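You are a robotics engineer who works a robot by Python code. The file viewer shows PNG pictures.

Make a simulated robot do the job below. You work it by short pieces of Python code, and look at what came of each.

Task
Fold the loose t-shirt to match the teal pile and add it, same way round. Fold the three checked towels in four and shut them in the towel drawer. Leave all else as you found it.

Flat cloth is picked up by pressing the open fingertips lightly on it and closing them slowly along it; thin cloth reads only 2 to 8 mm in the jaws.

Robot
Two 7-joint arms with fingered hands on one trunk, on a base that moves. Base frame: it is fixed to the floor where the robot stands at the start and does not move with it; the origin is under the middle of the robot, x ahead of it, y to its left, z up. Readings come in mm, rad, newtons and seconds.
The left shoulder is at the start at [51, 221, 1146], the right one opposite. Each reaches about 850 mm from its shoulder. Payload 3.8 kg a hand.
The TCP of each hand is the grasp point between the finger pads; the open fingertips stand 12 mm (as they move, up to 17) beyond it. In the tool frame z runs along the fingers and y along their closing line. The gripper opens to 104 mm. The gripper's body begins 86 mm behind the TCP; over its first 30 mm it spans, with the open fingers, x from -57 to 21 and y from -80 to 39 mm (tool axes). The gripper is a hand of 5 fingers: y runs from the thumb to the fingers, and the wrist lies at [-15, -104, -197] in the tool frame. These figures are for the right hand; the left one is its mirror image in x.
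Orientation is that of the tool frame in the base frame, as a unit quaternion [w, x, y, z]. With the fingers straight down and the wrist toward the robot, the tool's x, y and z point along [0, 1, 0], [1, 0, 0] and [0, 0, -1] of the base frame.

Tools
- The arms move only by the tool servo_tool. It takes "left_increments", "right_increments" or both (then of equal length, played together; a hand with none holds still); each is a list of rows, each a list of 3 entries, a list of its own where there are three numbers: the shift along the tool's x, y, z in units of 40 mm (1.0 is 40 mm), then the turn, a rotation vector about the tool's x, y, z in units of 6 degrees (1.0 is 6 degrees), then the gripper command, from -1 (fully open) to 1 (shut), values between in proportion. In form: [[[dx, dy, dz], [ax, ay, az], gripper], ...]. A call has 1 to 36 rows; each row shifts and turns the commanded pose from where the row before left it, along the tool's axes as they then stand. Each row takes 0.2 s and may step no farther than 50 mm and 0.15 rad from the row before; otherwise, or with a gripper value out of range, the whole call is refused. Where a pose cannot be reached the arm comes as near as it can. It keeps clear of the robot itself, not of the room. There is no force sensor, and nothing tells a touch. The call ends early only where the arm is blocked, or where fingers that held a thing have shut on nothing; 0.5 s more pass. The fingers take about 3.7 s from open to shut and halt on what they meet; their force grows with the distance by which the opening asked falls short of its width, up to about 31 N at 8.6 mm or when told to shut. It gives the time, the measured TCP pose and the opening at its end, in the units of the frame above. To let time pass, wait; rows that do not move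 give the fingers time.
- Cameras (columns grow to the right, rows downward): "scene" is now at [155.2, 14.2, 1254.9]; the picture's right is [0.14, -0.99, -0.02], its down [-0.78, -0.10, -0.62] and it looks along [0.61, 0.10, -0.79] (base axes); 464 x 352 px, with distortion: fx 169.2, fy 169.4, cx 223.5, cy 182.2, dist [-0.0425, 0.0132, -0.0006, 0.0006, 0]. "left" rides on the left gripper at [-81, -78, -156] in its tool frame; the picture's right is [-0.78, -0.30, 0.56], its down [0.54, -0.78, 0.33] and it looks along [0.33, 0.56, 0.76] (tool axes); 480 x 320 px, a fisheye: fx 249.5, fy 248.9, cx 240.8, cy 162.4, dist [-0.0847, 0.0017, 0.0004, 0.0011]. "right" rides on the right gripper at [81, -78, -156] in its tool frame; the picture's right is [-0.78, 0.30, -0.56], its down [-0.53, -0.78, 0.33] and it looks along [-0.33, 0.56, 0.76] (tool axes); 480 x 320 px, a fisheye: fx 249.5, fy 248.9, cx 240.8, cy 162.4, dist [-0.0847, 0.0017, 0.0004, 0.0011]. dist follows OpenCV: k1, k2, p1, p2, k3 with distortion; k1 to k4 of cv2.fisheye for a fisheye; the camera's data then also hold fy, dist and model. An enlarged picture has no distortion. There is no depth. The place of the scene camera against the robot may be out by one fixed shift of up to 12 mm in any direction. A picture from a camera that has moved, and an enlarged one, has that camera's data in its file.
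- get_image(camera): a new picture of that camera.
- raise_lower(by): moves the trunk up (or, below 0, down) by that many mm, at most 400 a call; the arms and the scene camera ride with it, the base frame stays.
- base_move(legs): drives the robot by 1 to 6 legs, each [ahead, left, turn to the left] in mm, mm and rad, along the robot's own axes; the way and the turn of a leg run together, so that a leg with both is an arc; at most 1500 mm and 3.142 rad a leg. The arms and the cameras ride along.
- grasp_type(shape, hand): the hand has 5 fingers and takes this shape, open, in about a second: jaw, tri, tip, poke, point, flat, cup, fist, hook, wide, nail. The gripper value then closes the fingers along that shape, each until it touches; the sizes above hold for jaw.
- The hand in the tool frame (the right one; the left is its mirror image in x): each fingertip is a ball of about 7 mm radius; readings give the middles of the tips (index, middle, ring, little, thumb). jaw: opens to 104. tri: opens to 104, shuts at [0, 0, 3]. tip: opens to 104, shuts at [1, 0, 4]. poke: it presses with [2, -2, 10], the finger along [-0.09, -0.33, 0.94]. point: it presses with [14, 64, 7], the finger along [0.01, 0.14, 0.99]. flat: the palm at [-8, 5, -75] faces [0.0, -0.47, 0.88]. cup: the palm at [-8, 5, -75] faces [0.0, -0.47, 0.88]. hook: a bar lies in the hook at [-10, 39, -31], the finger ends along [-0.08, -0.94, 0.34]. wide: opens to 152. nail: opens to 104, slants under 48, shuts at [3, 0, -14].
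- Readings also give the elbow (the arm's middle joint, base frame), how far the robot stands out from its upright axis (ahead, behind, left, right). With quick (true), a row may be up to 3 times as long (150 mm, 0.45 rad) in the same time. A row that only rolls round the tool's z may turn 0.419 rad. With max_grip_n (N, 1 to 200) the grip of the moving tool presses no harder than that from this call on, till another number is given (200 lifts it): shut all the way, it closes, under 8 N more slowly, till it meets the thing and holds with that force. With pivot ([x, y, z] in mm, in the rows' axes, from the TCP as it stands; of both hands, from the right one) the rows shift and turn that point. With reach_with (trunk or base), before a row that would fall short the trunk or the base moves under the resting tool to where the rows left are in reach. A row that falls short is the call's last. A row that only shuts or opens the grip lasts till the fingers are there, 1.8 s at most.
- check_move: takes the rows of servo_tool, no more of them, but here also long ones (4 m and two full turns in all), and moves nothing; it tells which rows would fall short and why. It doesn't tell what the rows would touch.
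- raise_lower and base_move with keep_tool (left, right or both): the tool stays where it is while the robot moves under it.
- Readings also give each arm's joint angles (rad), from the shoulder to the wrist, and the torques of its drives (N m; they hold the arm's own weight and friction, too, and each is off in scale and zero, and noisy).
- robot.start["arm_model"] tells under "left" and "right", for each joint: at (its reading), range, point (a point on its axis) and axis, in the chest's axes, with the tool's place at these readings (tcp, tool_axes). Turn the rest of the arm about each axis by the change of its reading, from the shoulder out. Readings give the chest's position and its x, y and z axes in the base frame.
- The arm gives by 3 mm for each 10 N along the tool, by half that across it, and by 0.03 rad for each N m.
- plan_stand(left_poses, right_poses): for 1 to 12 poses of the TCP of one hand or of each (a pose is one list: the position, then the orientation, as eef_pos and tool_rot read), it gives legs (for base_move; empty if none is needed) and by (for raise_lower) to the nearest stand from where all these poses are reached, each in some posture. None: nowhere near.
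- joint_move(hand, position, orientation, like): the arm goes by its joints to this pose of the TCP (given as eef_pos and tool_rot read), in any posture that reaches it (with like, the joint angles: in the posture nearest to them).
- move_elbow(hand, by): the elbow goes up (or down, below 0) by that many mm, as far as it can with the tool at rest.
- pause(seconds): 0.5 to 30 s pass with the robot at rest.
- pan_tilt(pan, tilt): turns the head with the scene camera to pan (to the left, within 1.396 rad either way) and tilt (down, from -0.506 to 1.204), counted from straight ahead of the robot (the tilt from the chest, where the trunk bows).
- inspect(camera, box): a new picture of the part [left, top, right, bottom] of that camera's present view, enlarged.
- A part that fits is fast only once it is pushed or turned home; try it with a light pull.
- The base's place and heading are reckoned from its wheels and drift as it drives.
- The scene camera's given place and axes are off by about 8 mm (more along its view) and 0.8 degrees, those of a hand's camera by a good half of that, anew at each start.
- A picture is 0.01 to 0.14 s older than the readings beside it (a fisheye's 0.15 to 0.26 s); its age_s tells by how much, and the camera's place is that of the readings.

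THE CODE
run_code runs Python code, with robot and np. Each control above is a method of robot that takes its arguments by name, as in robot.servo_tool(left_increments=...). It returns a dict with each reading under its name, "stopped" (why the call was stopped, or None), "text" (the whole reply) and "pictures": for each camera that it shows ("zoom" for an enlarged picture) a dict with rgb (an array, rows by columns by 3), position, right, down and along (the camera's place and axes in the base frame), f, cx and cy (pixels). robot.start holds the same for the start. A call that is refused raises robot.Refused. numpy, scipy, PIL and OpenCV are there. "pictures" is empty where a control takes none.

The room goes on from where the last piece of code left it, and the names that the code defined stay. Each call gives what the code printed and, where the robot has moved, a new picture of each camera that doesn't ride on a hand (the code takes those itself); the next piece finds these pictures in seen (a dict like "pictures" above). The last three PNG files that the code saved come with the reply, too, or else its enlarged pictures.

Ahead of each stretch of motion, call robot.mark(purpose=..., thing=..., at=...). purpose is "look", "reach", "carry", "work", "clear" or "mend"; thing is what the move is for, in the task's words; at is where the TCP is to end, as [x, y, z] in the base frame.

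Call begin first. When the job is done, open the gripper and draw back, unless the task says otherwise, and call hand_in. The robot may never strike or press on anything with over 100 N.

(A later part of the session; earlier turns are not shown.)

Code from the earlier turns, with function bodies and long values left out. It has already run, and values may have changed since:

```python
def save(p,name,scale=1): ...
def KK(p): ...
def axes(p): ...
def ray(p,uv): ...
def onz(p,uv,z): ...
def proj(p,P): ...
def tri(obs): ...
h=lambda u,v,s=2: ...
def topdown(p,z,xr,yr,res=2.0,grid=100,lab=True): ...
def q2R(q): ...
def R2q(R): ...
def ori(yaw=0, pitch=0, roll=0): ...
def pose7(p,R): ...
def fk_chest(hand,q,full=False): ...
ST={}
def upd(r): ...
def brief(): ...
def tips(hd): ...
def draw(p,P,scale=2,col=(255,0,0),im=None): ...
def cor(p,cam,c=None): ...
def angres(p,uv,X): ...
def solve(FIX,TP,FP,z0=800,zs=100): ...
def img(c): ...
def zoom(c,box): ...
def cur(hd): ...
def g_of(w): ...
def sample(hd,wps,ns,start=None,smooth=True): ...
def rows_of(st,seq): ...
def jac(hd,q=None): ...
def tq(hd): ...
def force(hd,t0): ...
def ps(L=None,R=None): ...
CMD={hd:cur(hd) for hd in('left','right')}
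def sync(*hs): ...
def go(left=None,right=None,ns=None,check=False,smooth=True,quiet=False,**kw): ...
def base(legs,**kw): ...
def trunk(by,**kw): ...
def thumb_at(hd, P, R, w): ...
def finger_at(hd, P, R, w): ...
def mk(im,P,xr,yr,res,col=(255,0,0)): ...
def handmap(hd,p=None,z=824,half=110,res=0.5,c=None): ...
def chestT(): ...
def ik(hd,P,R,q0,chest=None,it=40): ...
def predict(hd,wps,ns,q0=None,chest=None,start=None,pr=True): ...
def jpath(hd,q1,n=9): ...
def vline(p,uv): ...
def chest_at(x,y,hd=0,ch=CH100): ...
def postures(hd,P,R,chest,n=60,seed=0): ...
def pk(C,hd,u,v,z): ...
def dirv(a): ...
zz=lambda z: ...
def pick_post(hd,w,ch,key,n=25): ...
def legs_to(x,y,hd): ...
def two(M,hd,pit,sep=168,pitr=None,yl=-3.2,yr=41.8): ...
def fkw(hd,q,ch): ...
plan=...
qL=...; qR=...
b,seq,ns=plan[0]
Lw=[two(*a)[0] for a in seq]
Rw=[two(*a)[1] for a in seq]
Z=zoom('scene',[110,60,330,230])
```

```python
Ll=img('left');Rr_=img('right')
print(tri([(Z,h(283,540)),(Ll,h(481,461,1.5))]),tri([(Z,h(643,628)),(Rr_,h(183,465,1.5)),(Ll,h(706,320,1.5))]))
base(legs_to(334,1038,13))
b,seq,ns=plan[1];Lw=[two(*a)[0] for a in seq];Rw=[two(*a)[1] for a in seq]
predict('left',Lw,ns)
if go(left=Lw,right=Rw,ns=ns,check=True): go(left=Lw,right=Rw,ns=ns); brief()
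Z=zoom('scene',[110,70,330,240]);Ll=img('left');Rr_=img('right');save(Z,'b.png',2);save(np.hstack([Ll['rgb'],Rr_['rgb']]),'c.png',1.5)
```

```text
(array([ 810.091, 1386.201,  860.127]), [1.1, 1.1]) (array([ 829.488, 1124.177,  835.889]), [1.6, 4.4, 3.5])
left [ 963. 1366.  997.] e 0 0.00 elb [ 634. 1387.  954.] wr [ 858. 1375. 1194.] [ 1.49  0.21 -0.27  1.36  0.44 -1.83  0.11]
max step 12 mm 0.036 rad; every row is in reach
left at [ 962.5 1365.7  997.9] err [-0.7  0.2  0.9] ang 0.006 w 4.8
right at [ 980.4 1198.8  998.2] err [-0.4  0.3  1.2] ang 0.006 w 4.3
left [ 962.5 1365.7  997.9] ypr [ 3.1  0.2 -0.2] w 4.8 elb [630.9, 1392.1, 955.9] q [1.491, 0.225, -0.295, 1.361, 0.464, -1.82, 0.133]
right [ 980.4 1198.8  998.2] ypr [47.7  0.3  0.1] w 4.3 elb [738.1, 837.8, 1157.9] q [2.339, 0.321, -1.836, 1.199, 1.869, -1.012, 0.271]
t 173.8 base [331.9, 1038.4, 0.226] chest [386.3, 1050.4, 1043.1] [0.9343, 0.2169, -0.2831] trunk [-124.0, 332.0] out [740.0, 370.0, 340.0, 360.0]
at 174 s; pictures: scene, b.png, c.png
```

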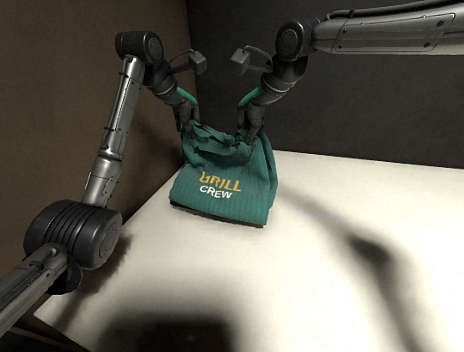

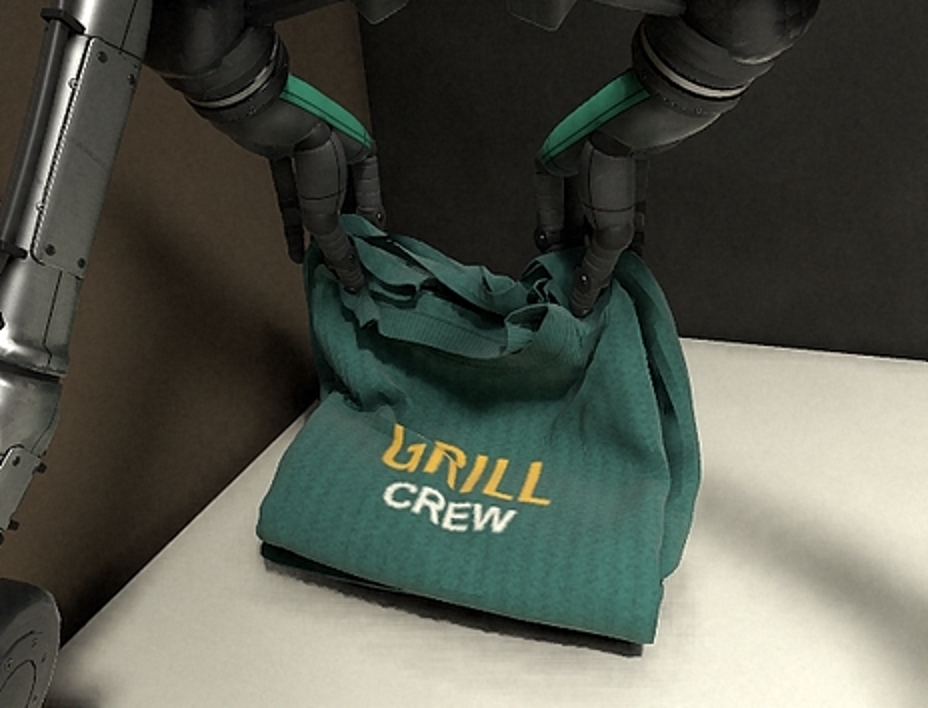

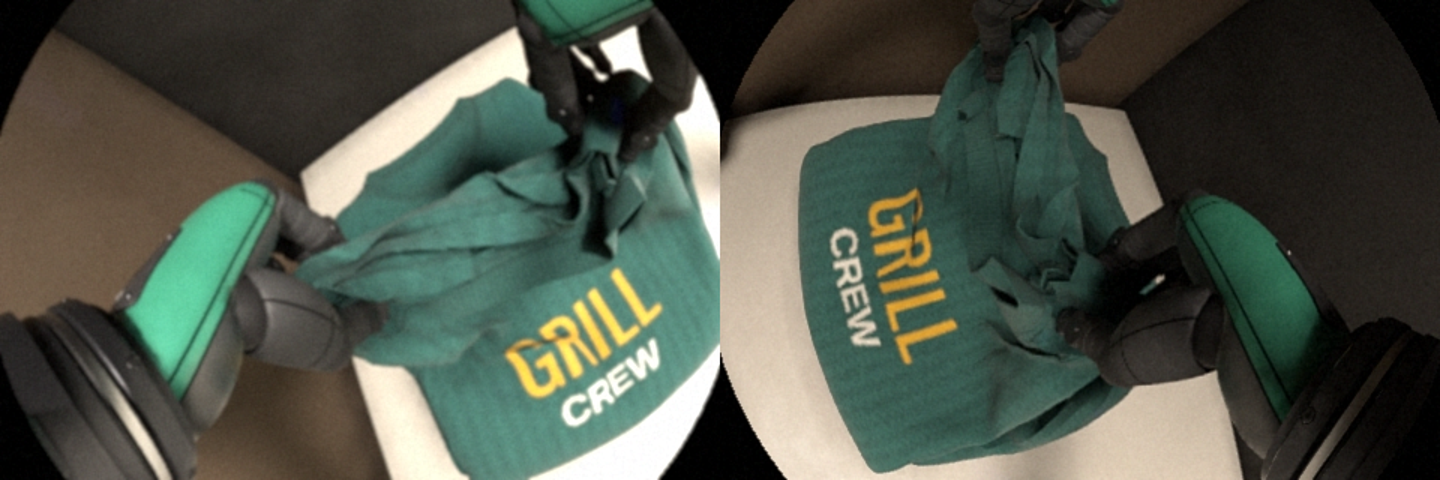

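```python
base(legs_to(400,1048,13))
seq=[([1070,1295,945],6,-3),([1112,1300,895],6,-6)];ns=[4,5];Lw=[two(*a,sep=172)[0] for a in seq];Rw=[two(*a,sep=172)[1] for a in seq]
predict('left',Lw,ns)
if go(left=Lw,right=Rw,ns=ns,check=True): go(left=Lw,right=Rw,ns=ns); brief()
Z=zoom('scene',[100,100,320,268]);Ll=img('left');Rr_=img('right');save(Z,'b.png',2);save(np.hstack([Ll['rgb'],Rr_['rgb']]),'c.png',1.5);save(topdown(Z,868,(750,1300),(1050,1550),0.8,50),'a.png')
```

```text
left [1061. 1381.  945.] e 0 0.00 elb [ 702. 1394.  951.] wr [ 966. 1391. 1147.] [ 1.48  0.2  -0.33  1.19  0.45 -1.7   0.09]
left [1103. 1386.  895.] e 0 0.00 elb [ 716. 1375.  975.] wr [1019. 1396. 1102.] [ 1.57  0.13 -0.36  0.83  0.43 -1.51  0.02]
max step 16 mm 0.014 rad; every row is in reach
left at [1102.7 1385.4  895.4] err [-0.3 -0.1  0.4] ang 0.007 w 4.6
right at [1120.4 1214.3  895.5] err [-0.6 -0.2  0.5] ang 0.004 w 4.3
left [1102.7 1385.4  895.4] ypr [ 3.1 -5.8 -0.1] w 4.6 elb [712.9, 1381.1, 976.9] q [1.573, 0.154, -0.421, 0.838, 0.482, -1.494, 0.044]
right [1120.4 1214.3  895.5] ypr [47.9 -5.8 -0. ] w 4.3 elb [819.0, 935.1, 1080.9] q [2.046, 0.04, -1.791, 0.593, 1.892, -1.068, -0.08]
t 179.0 base [400.9, 1047.2, 0.23] chest [454.4, 1059.8, 1043.2] [0.9344, 0.2173, -0.2823] trunk [-125.0, 332.0] out [810.0, 390.0, 320.0, 360.0]
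at 179 s; pictures: scene, b.png, c.png, a.png
```

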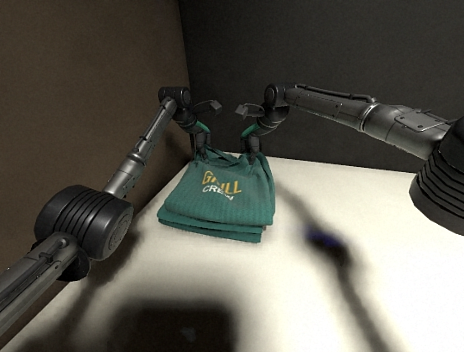

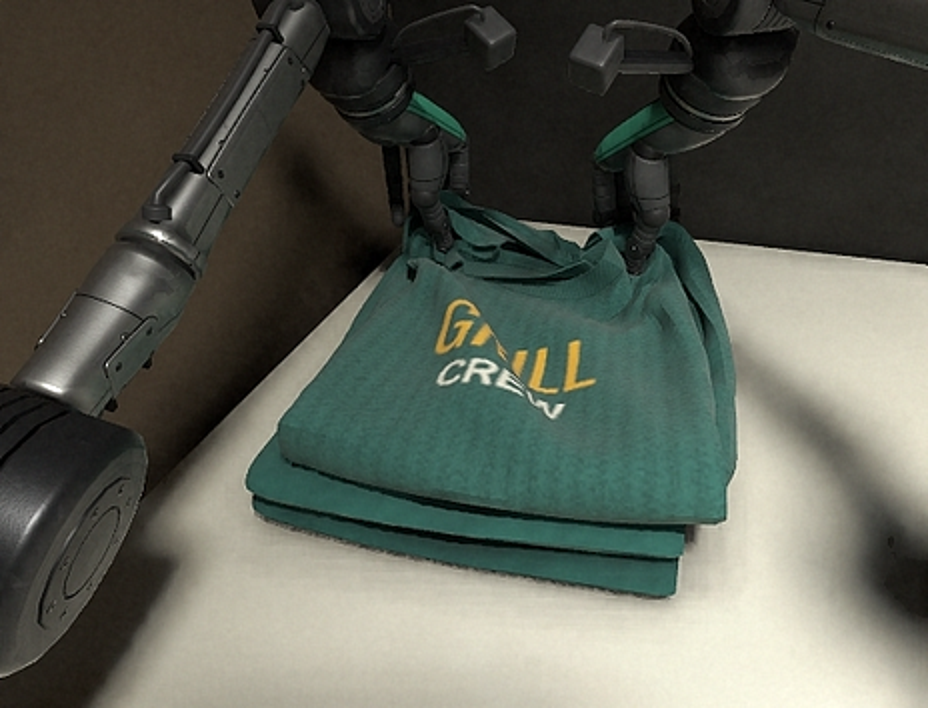

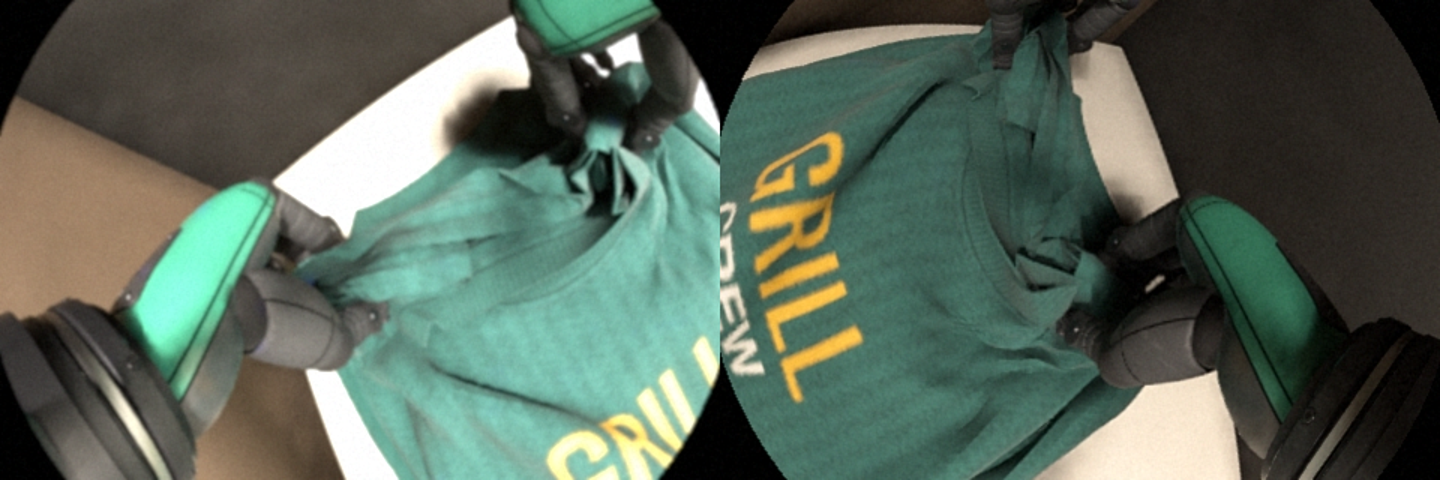

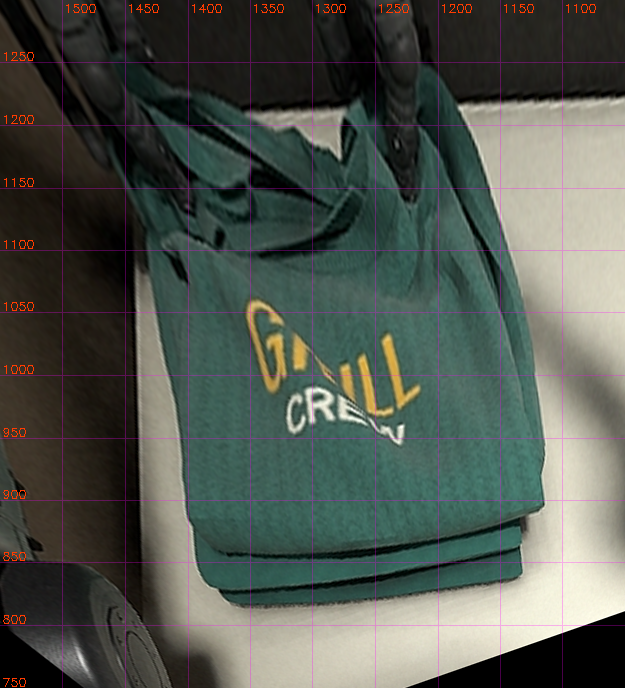

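```python
pl,_=CMD['left'];pr,_=CMD['right']
Lw=[(pl+[-4,4,-6],ori(3,-4),0),(pl+[16,6,-3],ori(3,2),44),(pl+[34,9,2],ori(3,8),50)]
Rw=[(pr+[-2,4,-6],ori(46,-4),0),(pr+[14,12,-3],ori(38,2),44),(pr+[34,10,2],ori(28,8),50)]
ns=[2,8,4]
robot.mark(purpose='clear',thing='loose t-shirt',at=Lw[-1][0].tolist())
predict('left',Lw,ns);predict('right',Rw,ns)
if go(left=Lw,right=Rw,ns=ns,check=True): go(left=Lw,right=Rw,ns=ns); brief()
Z=zoom('scene',[140,120,300,250]);Ll=img('left');Rr_=img('right');save(Z,'b.png',2);save(np.hstack([Ll['rgb'],Rr_['rgb']]),'c.png',2)
```

```text
left [1099. 1390.  889.] e 0 0.00 elb [ 706. 1388.  961.] wr [1008. 1400. 1093.] [ 1.52  0.18 -0.41  0.93  0.48 -1.49  0.05]
left [1119. 1392.  892.] e 0 0.00 elb [ 705. 1388.  955.] wr [1007. 1401. 1086.] [ 1.5   0.18 -0.41  0.94  0.47 -1.38  0.05]
left [1137. 1395.  897.] e 0 0.00 elb [ 703. 1389.  949.] wr [1005. 1403. 1078.] [ 1.47  0.19 -0.4   0.95  0.46 -1.27  0.05]
right [1119. 1218.  889.] e 0 0.00 elb [ 822.  923. 1082.] wr [1067. 1143. 1093.] [ 2.05  0.08 -1.82  0.7   1.86 -1.    0.02]
right [1135. 1226.  892.] e 0 0.00 elb [ 823.  914. 1089.] wr [1057. 1146. 1085.] [ 2.08  0.11 -1.89  0.79  1.77 -0.86  0.27]
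right [1155. 1224.  897.] e 0 0.00 elb [ 821.  911. 1100.] wr [1046. 1150. 1078.] [ 2.13  0.12 -2.    0.87  1.62 -0.76  0.61]
max step 6 mm 0.051 rad; every row is in reach
left at [1137.5 1394.6  897.3] err [0.5 0.1 0.3] ang 0.004 w 49.4
right at [1154.3 1224.   897.4] err [-0.7 -0.5  0.4] ang 0.002 w 50.2
left [1137.5 1394.6  897.3] ypr [ 2.9  7.9 -0.2] w 49.4 elb [703.1, 1388.9, 949.1] q [1.475, 0.187, -0.391, 0.955, 0.456, -1.271, 0.049]
right [1154.3 1224.   897.4] ypr [28.   8.   0.1] w 50.2 elb [821.0, 908.9, 1103.0] q [2.149, 0.12, -2.018, 0.883, 1.639, -0.757, 0.607]
t 182.3 base [400.9, 1047.2, 0.23] chest [454.9, 1060.2, 1042.6] [0.9341, 0.2172, -0.2835] trunk [-125.0, 332.0] out [860.0, 390.0, 330.0, 360.0]
at 183 s; pictures: scene, b.png, c.png
```

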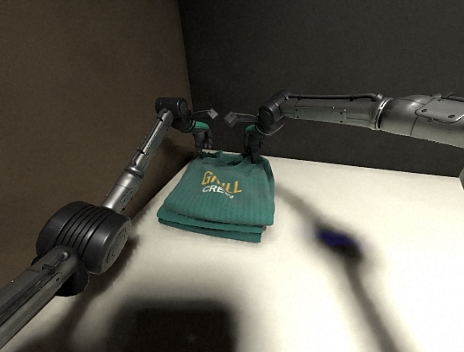

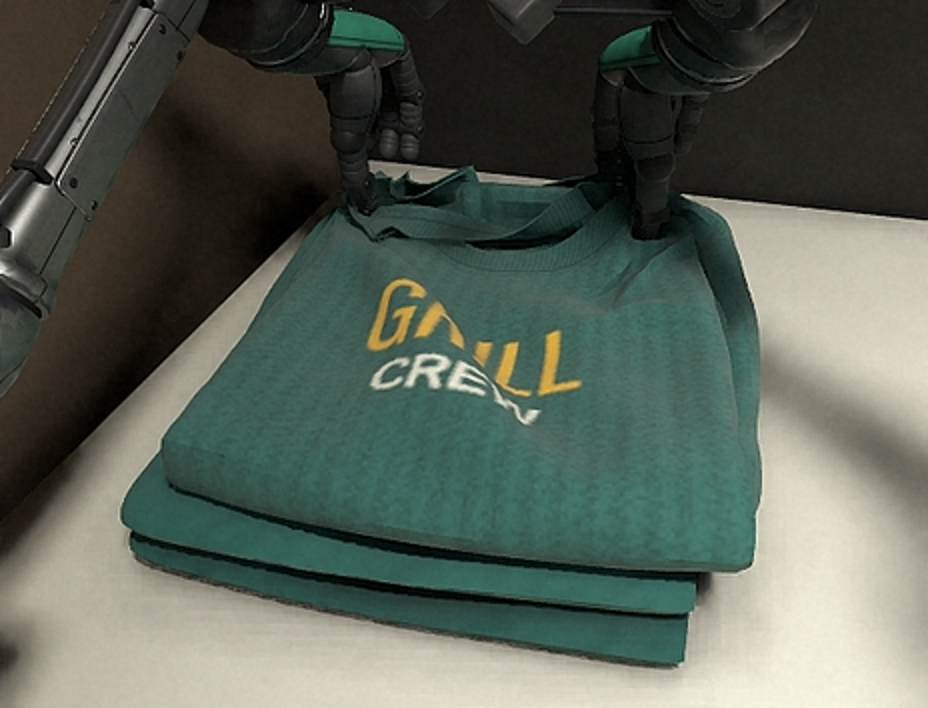

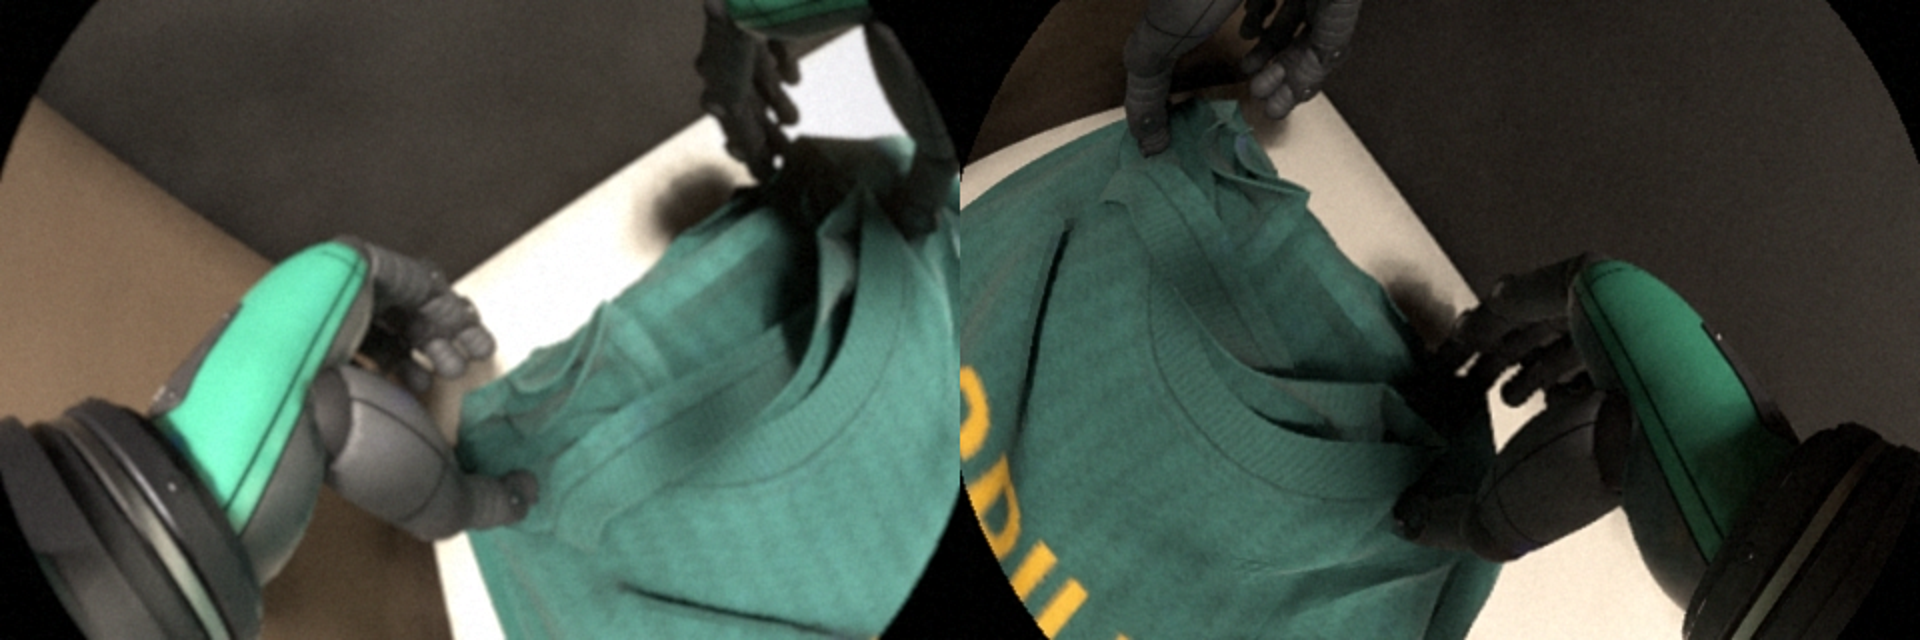

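```python
brief()
Ll=img('left');Rr_=img('right');Z=zoom('scene',[175,135,265,203])
save(Z,'b.png',2)
save(np.hstack([mk(topdown(Ll,880,(980,1230),(1150,1450),0.5,50),tips('left'),(980,1230),(1150,1450),0.5),mk(topdown(Rr_,880,(980,1230),(1150,1450),0.5,50),tips('right'),(980,1230),(1150,1450),0.5)]),'a.png')
print(tri([(Ll,h(604,545)),(Rr_,h(1103-960,201))]))
print(tips('left').round(),tips('right').round())
```

```text
left [1137.5 1394.6  897.3] ypr [ 2.9  7.9 -0.2] w 49.4 elb [703.1, 1388.9, 949.1] q [1.475, 0.187, -0.391, 0.955, 0.456, -1.271, 0.049]
right [1154.3 1224.   897.4] ypr [28.   8.   0.1] w 50.2 elb [821.0, 908.9, 1103.0] q [2.149, 0.12, -2.018, 0.883, 1.639, -0.757, 0.607]
t 182.3 base [400.9, 1047.2, 0.23] chest [454.9, 1060.2, 1042.6] [0.9341, 0.2172, -0.2835] trunk [-125.0, 332.0] out [860.0, 390.0, 330.0, 360.0]
(array([1074.393, 1361.974,  901.231]), [4.1, 4.1])
[[1169. 1390.  899.]
 [1168. 1407.  898.]
 [1168. 1424.  902.]
 [1167. 1440.  914.]
 [1105. 1393.  889.]] [[1180. 1244.  898.]
 [1187. 1229.  898.]
 [1195. 1214.  903.]
 [1203. 1201.  914.]
 [1125. 1209.  890.]]
at 186 s; pictures: b.png, a.png
```

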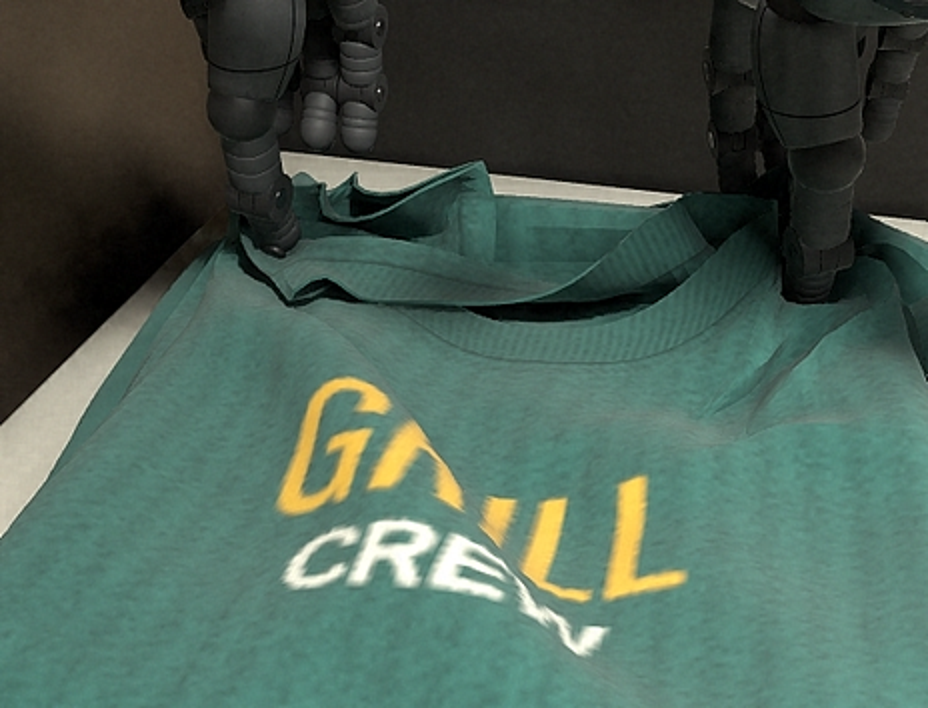

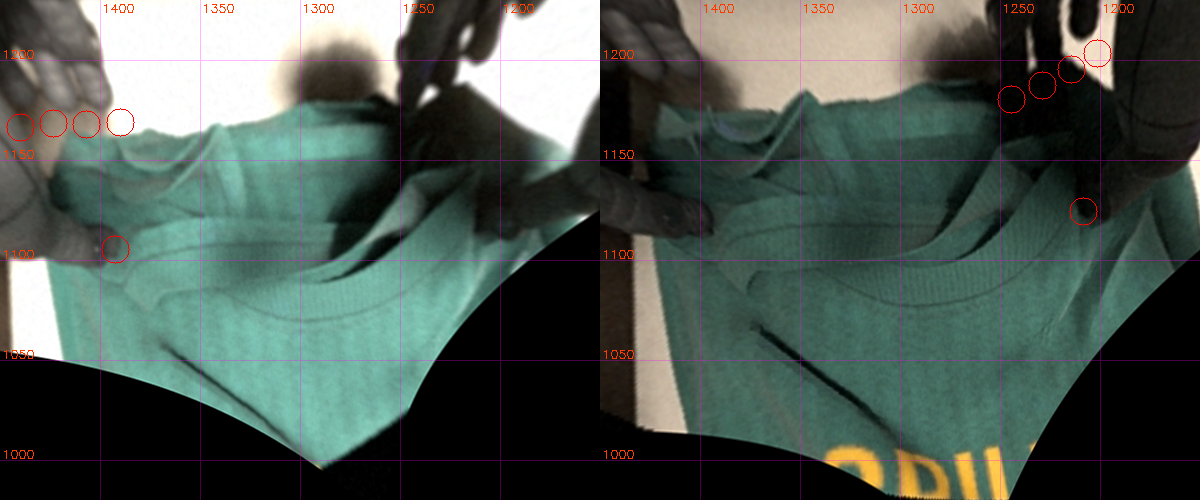

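```python
T=thumb_at
Ra=ori(26,20);Rb=ori(24,22);La=ori(3,12);Lb=ori(3,22)
Rw=[(T('right',[1168,1203,884],Ra,50),Ra,50),(T('right',[1165,1170,935],Rb,50),Rb,50),([1090,1080,965],ori(24,15),50),(None,None,50),(None,None,50),(None,None,50)]
Lw=[(T('left',[1100,1393,905],La,50),La,50),(T('left',[1075,1385,915],La,50),La,50),(T('left',[1058,1356,900],La,50),La,50),(T('left',[1064,1355,880],La,50),La,50),(T('left',[1158,1365,885],Lb,50),Lb,50),(T('left',[1160,1362,935],Lb,50),Lb,50)]
ns=[5,3,4,3,9,3]
predict('left',Lw,ns);predict('right',Rw[:3],ns[:3])
robot.mark(purpose='work',thing='loose t-shirt',at=Lw[4][0].tolist())
ok=go(left=Lw,right=Rw,ns=ns,check=True)
```

```text
left [1131. 1395.  922.] e 0 0.00 elb [ 696. 1397.  939.] wr [ 987. 1402. 1093.] [ 1.44  0.22 -0.38  1.09  0.45 -1.28  0.08]
left [1106. 1387.  932.] e 0 0.00 elb [ 686. 1405.  923.] wr [ 962. 1394. 1103.] [ 1.37  0.25 -0.37  1.26  0.45 -1.38  0.12]
left [1089. 1358.  917.] e 0 0.00 elb [ 677. 1402.  901.] wr [ 945. 1365. 1088.] [ 1.29  0.25 -0.39  1.4   0.42 -1.41  0.2 ]
left [1095. 1357.  897.] e 0 0.00 elb [ 674. 1399.  894.] wr [ 951. 1364. 1068.] [ 1.26  0.24 -0.4   1.38  0.41 -1.37  0.19]
left [1187. 1367.  907.] e 0 0.00 elb [ 706. 1372.  938.] wr [1016. 1373. 1051.] [ 1.44  0.13 -0.41  0.93  0.38 -0.97  0.1 ]
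left [1189. 1364.  957.] e 0 0.00 elb [ 716. 1368.  969.] wr [1018. 1370. 1101.] [ 1.55  0.11 -0.41  0.88  0.39 -1.04  0.1 ]
right [1195. 1216.  905.] e 0 0.00 elb [ 823.  899. 1105.] wr [1052. 1130. 1055.] [ 2.17  0.15 -2.14  0.93  1.41 -0.53  0.88]
right [1192. 1182.  957.] e 0 0.00 elb [ 815.  863. 1139.] wr [1042. 1099. 1101.] [ 2.3   0.27 -2.15  1.09  1.37 -0.57  0.95]
right [1090. 1080.  965.] e 0 0.00 elb [ 769.  739. 1179.] wr [ 957. 1004. 1128.] [ 2.58  0.67 -2.22  1.71  1.34 -0.72  1.03]
max step 49 mm 0.042 rad; every row is in reach
at 186 s; pictures: scene
```

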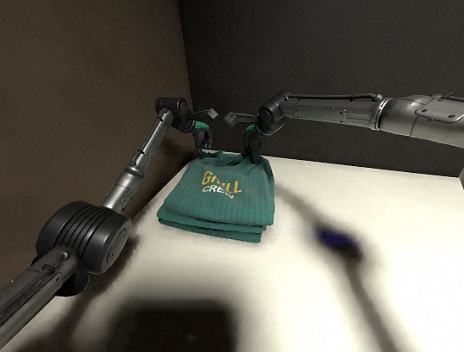

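```python
La=ori(3,6)
Lw=[(T('left',[1100,1393,905],La,50),La,50),(T('left',[1078,1385,915],La,50),La,50),(T('left',[1060,1356,902],La,50),La,50),(T('left',[1065,1355,880],La,50),La,50),(T('left',[1158,1365,885],Lb,50),Lb,50),(T('left',[1160,1362,935],Lb,50),Lb,50)]
ns=[5,3,5,3,9,3]
predict('left',Lw,ns)
if go(left=Lw,right=Rw,ns=ns,check=True): go(left=Lw,right=Rw,ns=ns); brief()
Z=zoom('scene',[140,120,300,250]);Ll=img('left');Rr_=img('right');save(Z,'b.png',2);save(np.hstack([Ll['rgb'],Rr_['rgb']]),'c.png',1.5);save(topdown(Z,875,(750,1300),(1050,1550),0.8,50),'a.png')
```

```text
left [1132. 1395.  918.] e 0 0.00 elb [ 708. 1388.  965.] wr [1007. 1403. 1104.] [ 1.53  0.18 -0.39  0.92  0.46 -1.33  0.04]
left [1110. 1387.  928.] e 0 0.00 elb [ 700. 1396.  948.] wr [ 985. 1395. 1114.] [ 1.47  0.21 -0.39  1.1   0.46 -1.43  0.09]
left [1092. 1358.  915.] e 0 0.00 elb [ 691. 1394.  923.] wr [ 967. 1366. 1101.] [ 1.38  0.21 -0.41  1.26  0.44 -1.48  0.17]
left [1097. 1357.  893.] e 0 0.00 elb [ 688. 1392.  914.] wr [ 972. 1365. 1079.] [ 1.35  0.21 -0.41  1.25  0.43 -1.43  0.17]
left [1187. 1367.  907.] e 0 0.00 elb [ 706. 1372.  938.] wr [1016. 1373. 1051.] [ 1.44  0.13 -0.41  0.93  0.38 -0.97  0.1 ]
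left [1189. 1364.  957.] e 0 0.00 elb [ 716. 1368.  969.] wr [1018. 1370. 1101.] [ 1.55  0.11 -0.41  0.88  0.39 -1.04  0.1 ]
max step 40 mm 0.042 rad; every row is in reach
left at [1189.4 1363.7  957.8] err [0.4 0.2 0.8] ang 0.005 w 49.7
right at [1089.2 1080.1  965.8] err [-0.8  0.1  0.8] ang 0.004 w 49.7
left [1189.4 1363.7  957.8] ypr [ 3.2 22.1  0.1] w 49.7 elb [715.0, 1374.0, 973.1] q [1.562, 0.133, -0.466, 0.88, 0.426, -1.026, 0.127]
right [1089.2 1080.1  965.8] ypr [23.8 15.1  0.2] w 49.7 elb [777.1, 728.9, 1156.0] q [2.471, 0.724, -2.073, 1.714, 1.272, -0.803, 1.007]
t 192.6 base [400.9, 1047.2, 0.23] chest [454.7, 1060.0, 1043.3] [0.9343, 0.2174, -0.2826] trunk [-125.0, 332.0] out [890.0, 390.0, 320.0, 470.0]
at 193 s; pictures: scene, b.png, c.png, a.png
```

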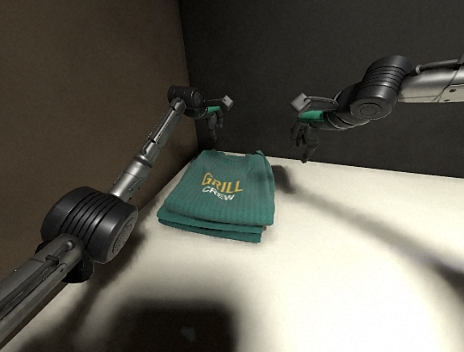

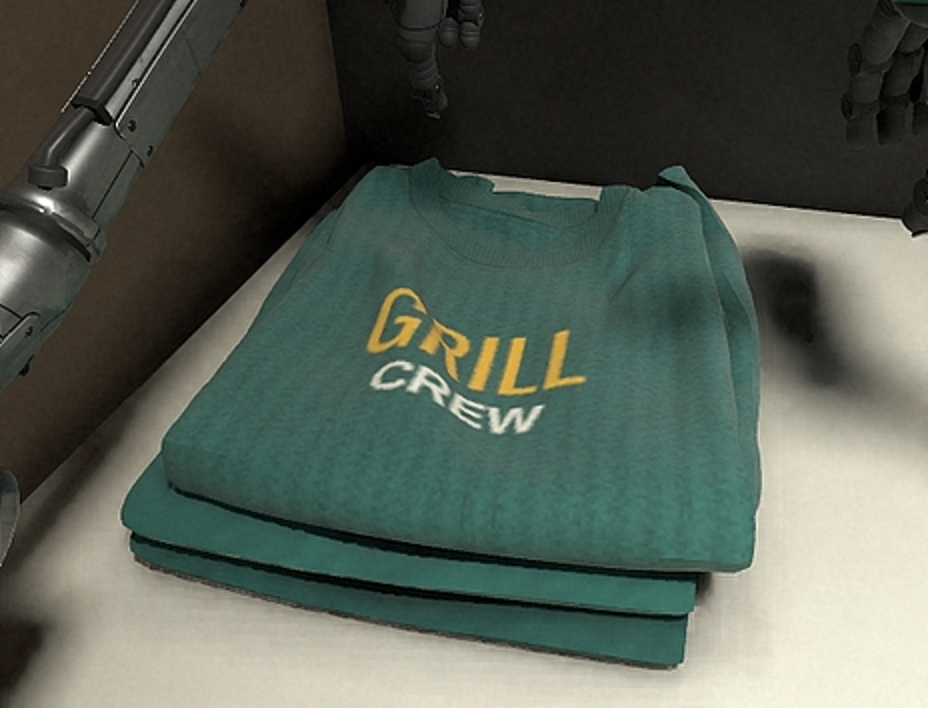

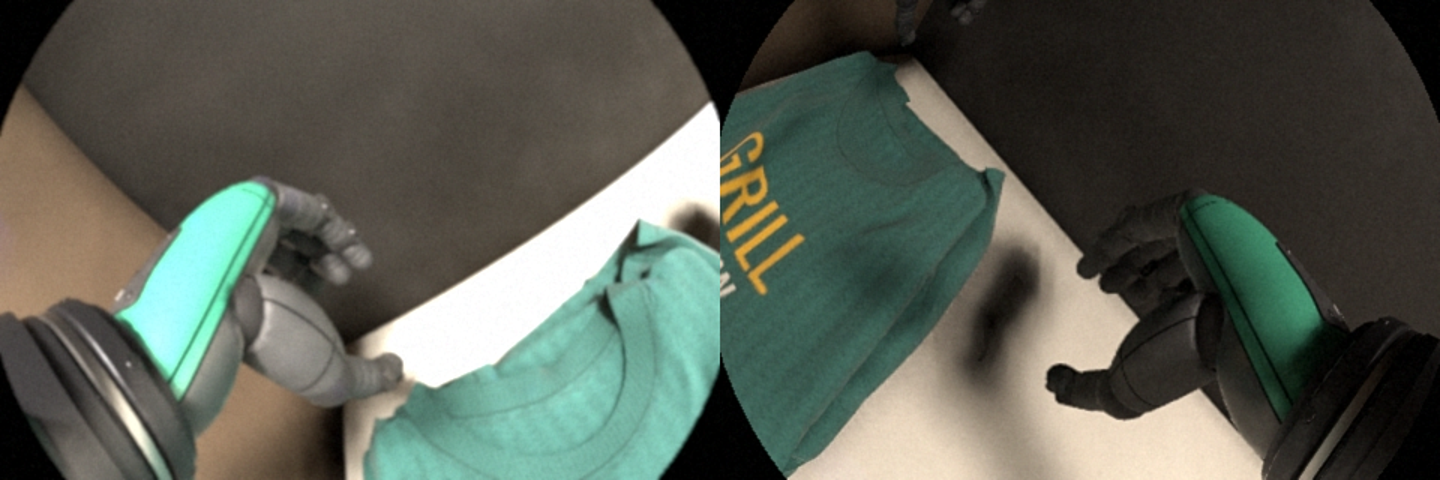

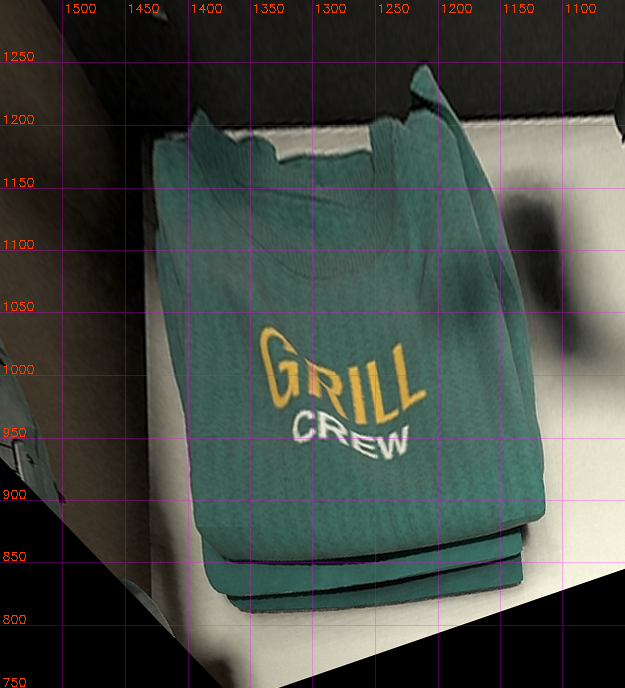

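```python
robot.mark(purpose='clear',thing='loose t-shirt',at=[1160,770,1058])
base(legs_to(320,640,0)); trunk(100)
upd(robot.pan_tilt(pan=-0.5,tilt=0.62)); sync(); brief()
Sx=img('scene');save(Sx,'b.png',2);save(topdown(Sx,835,(450,1400),(-300,900),1.3,100),'a.png')
```

```text
left [1155.   775.6 1057.5] ypr [-10.2  22.    0.1] w 49.9 elb [662.1, 846.8, 1172.0] q [1.702, -0.058, -0.194, 0.192, 0.295, -0.721, -0.113]
right [ 993.3  523.2 1066. ] ypr [10.3 15.4  0.3] w 49.7 elb [613.8, 269.1, 1128.0] q [1.593, 0.667, -1.169, 1.543, 0.909, -1.154, 0.686]
t 199.1 base [320.1, 653.0, -0.005] chest [330.6, 650.6, 1151.5] [0.9899, -0.0046, -0.1419] trunk [-225.0, 231.0] out [890.0, 380.0, 360.0, 460.0]
at 199 s; pictures: scene, b.png, a.png
```

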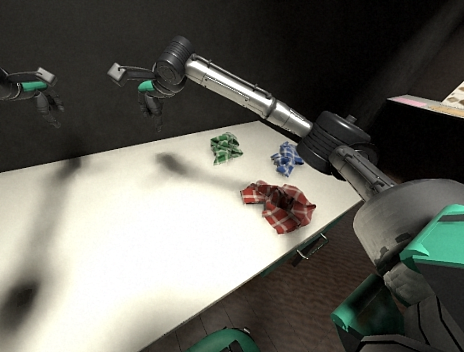

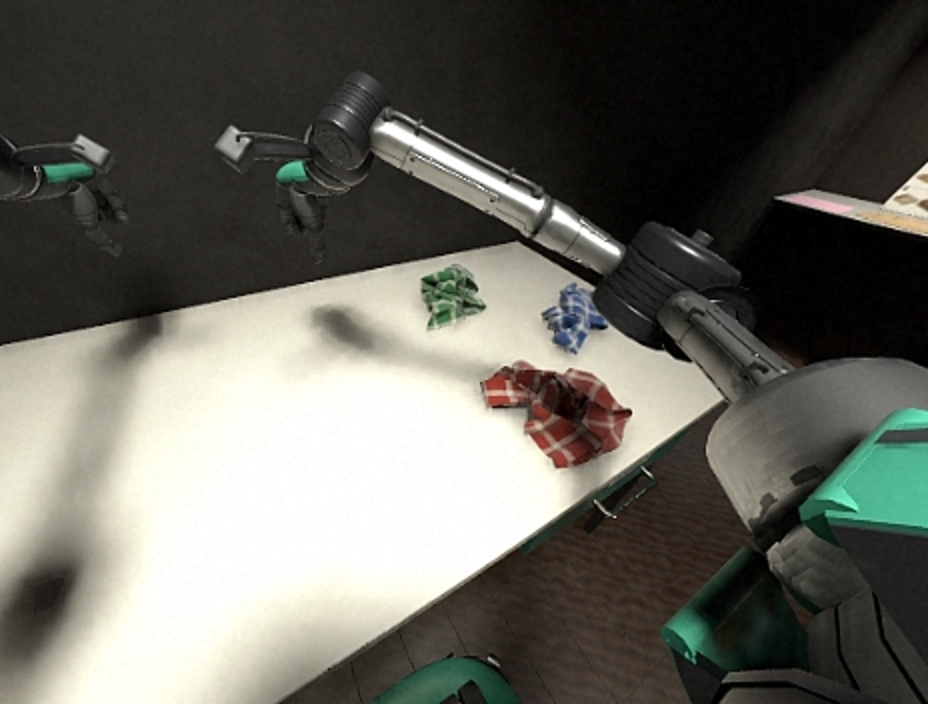

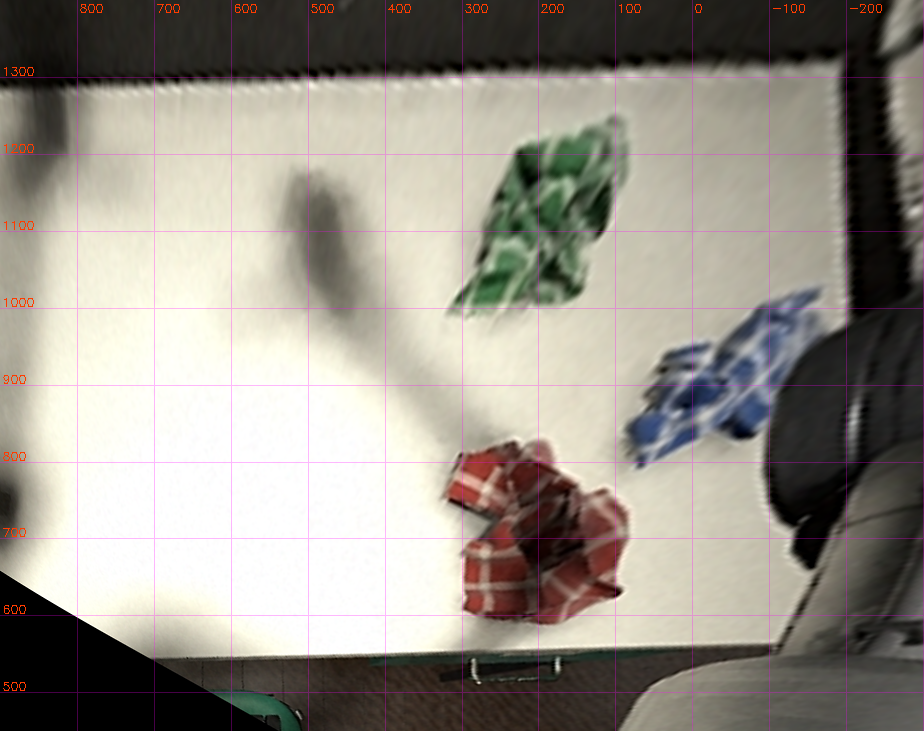

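```python
Zr=zoom('scene',[232,170,324,240]);Zg=zoom('scene',[196,122,256,172]);Zbl=zoom('scene',[258,134,318,182])
save(Zr,'a.png',2);save(Zg,'b.png',1.6);save(Zbl,'c.png',1.6)
```

```text
at 199 s; pictures: a.png, b.png, c.png
```

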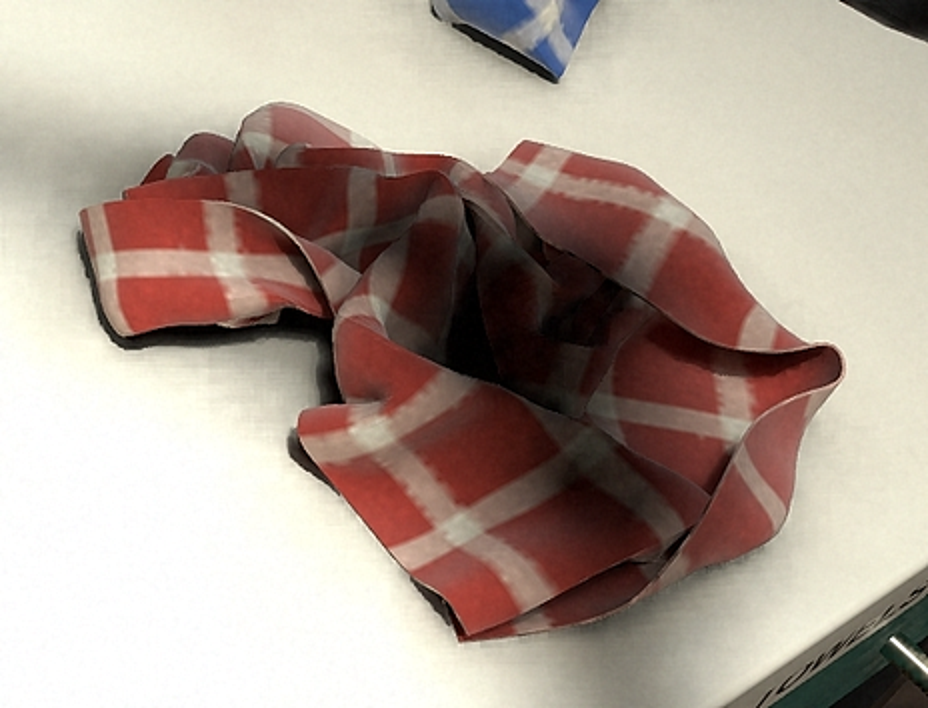

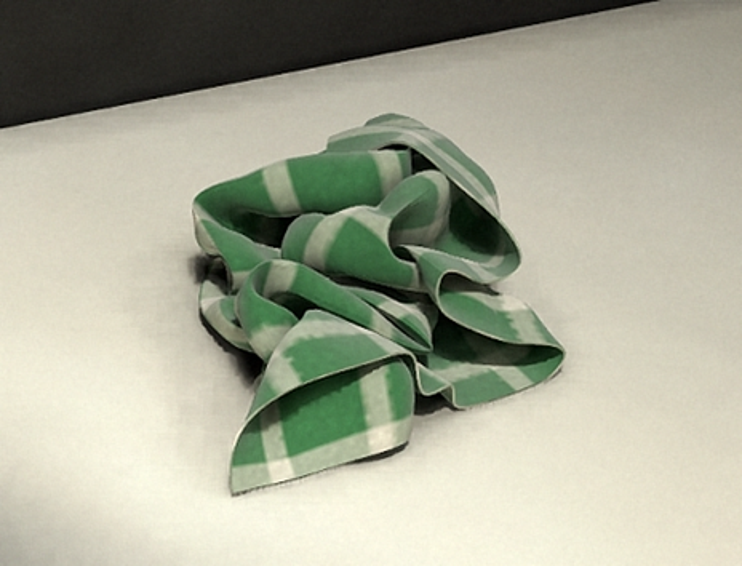

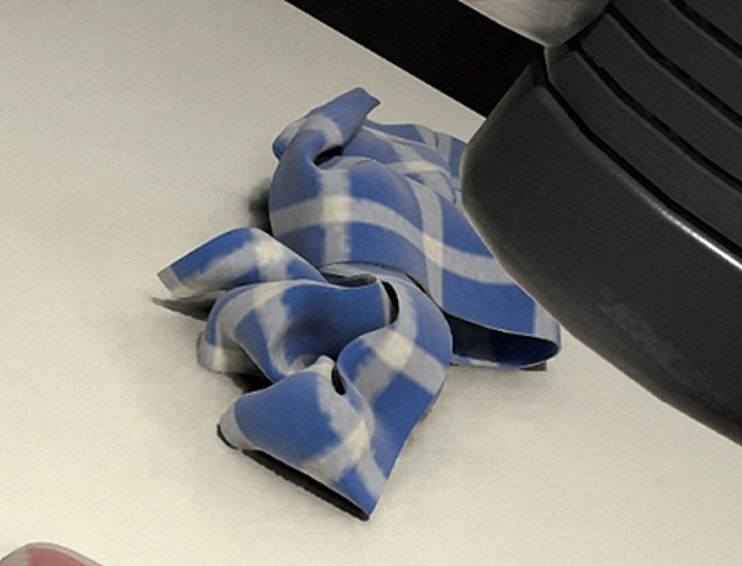

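```python
Z1=zoom('scene',[262,208,312,240]);Z2=zoom('scene',[276,178,322,214])
save(Z1,'a.png',2);save(Z2,'b.png',2);save(topdown(Zr,838,(560,860),(50,360),0.4,50),'c.png')
```

```text
at 199 s; pictures: a.png, b.png, c.png
```

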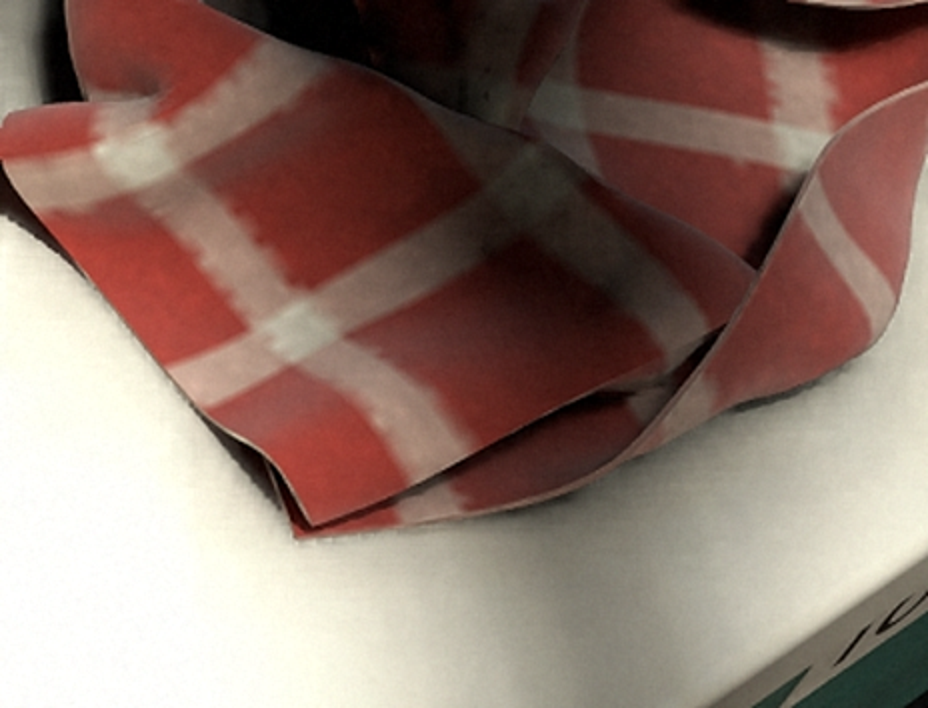

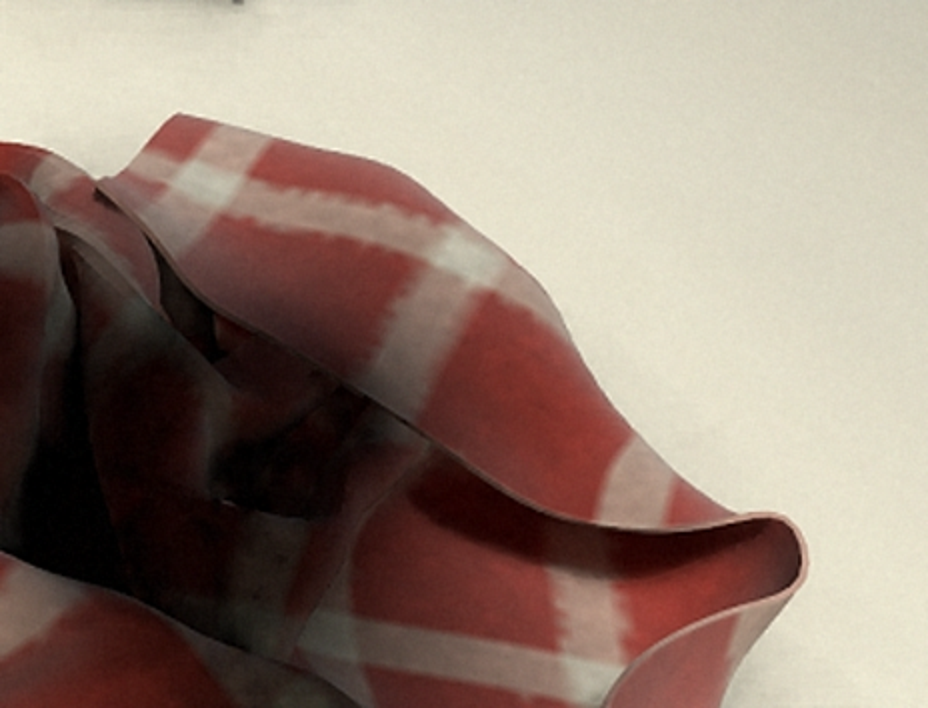

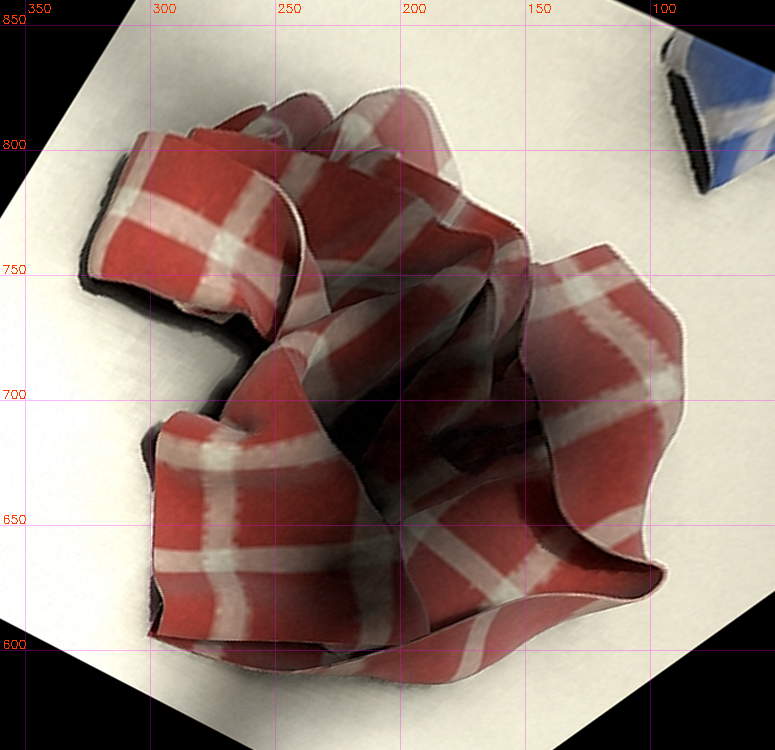

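```python
Rw=[([790,292,915],ori(40,0),44)]
Lw=[([780,930,1020],ori(-20,10),50)]
ns=[12]
predict('left',Lw,ns);predict('right',Rw,ns)
robot.mark(purpose='reach',thing='red checked towel',at=[792,292,838])
if go(left=Lw,right=Rw,ns=ns,check=True): go(left=Lw,right=Rw,ns=ns); brief()
Rr_=img('right');Rz=zoom('right',[130,90,370,320]);save(Rz,'b.png',1.6);save(Rr_,'c.png',2)
```

```text
left [ 780.  930. 1020.] e 0 0.00 elb [497. 987. 908.] wr [ 656.  991. 1196.] [ 0.52  0.38  0.31  2.28  0.76 -1.91 -0.12]
right [790. 292. 915.] e 0 0.00 elb [ 400.  138. 1141.] wr [ 720.  213. 1112.] [ 1.21  1.56 -1.16  1.89  1.82 -0.89 -0.49]
max step 34 mm 0.049 rad; every row is in reach
left at [ 778.9  929.6 1019.6] err [-1.1 -0.4 -0.4] ang 0.004 w 49.9
right at [788.9 290.6 917.1] err [-1.1 -1.4  2.1] ang 0.006 w 43.7
left [ 778.9  929.6 1019.6] ypr [-20.    9.9   0.2] w 49.9 elb [470.9, 1038.1, 927.1] q [0.447, 0.579, 0.269, 2.288, 0.904, -1.763, 0.012]
right [788.9 290.6 917.1] ypr [40.2 -0.2  0.2] w 43.7 elb [400.1, 138.0, 1141.9] q [1.166, 1.555, -1.112, 1.88, 1.827, -0.906, -0.494]
t 202.2 base [320.1, 653.0, -0.005] chest [329.4, 650.5, 1152.5] [0.9901, -0.0047, -0.1404] trunk [-225.0, 231.0] out [540.0, 380.0, 460.0, 570.0]
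at 202 s; pictures: scene, b.png, c.png
```

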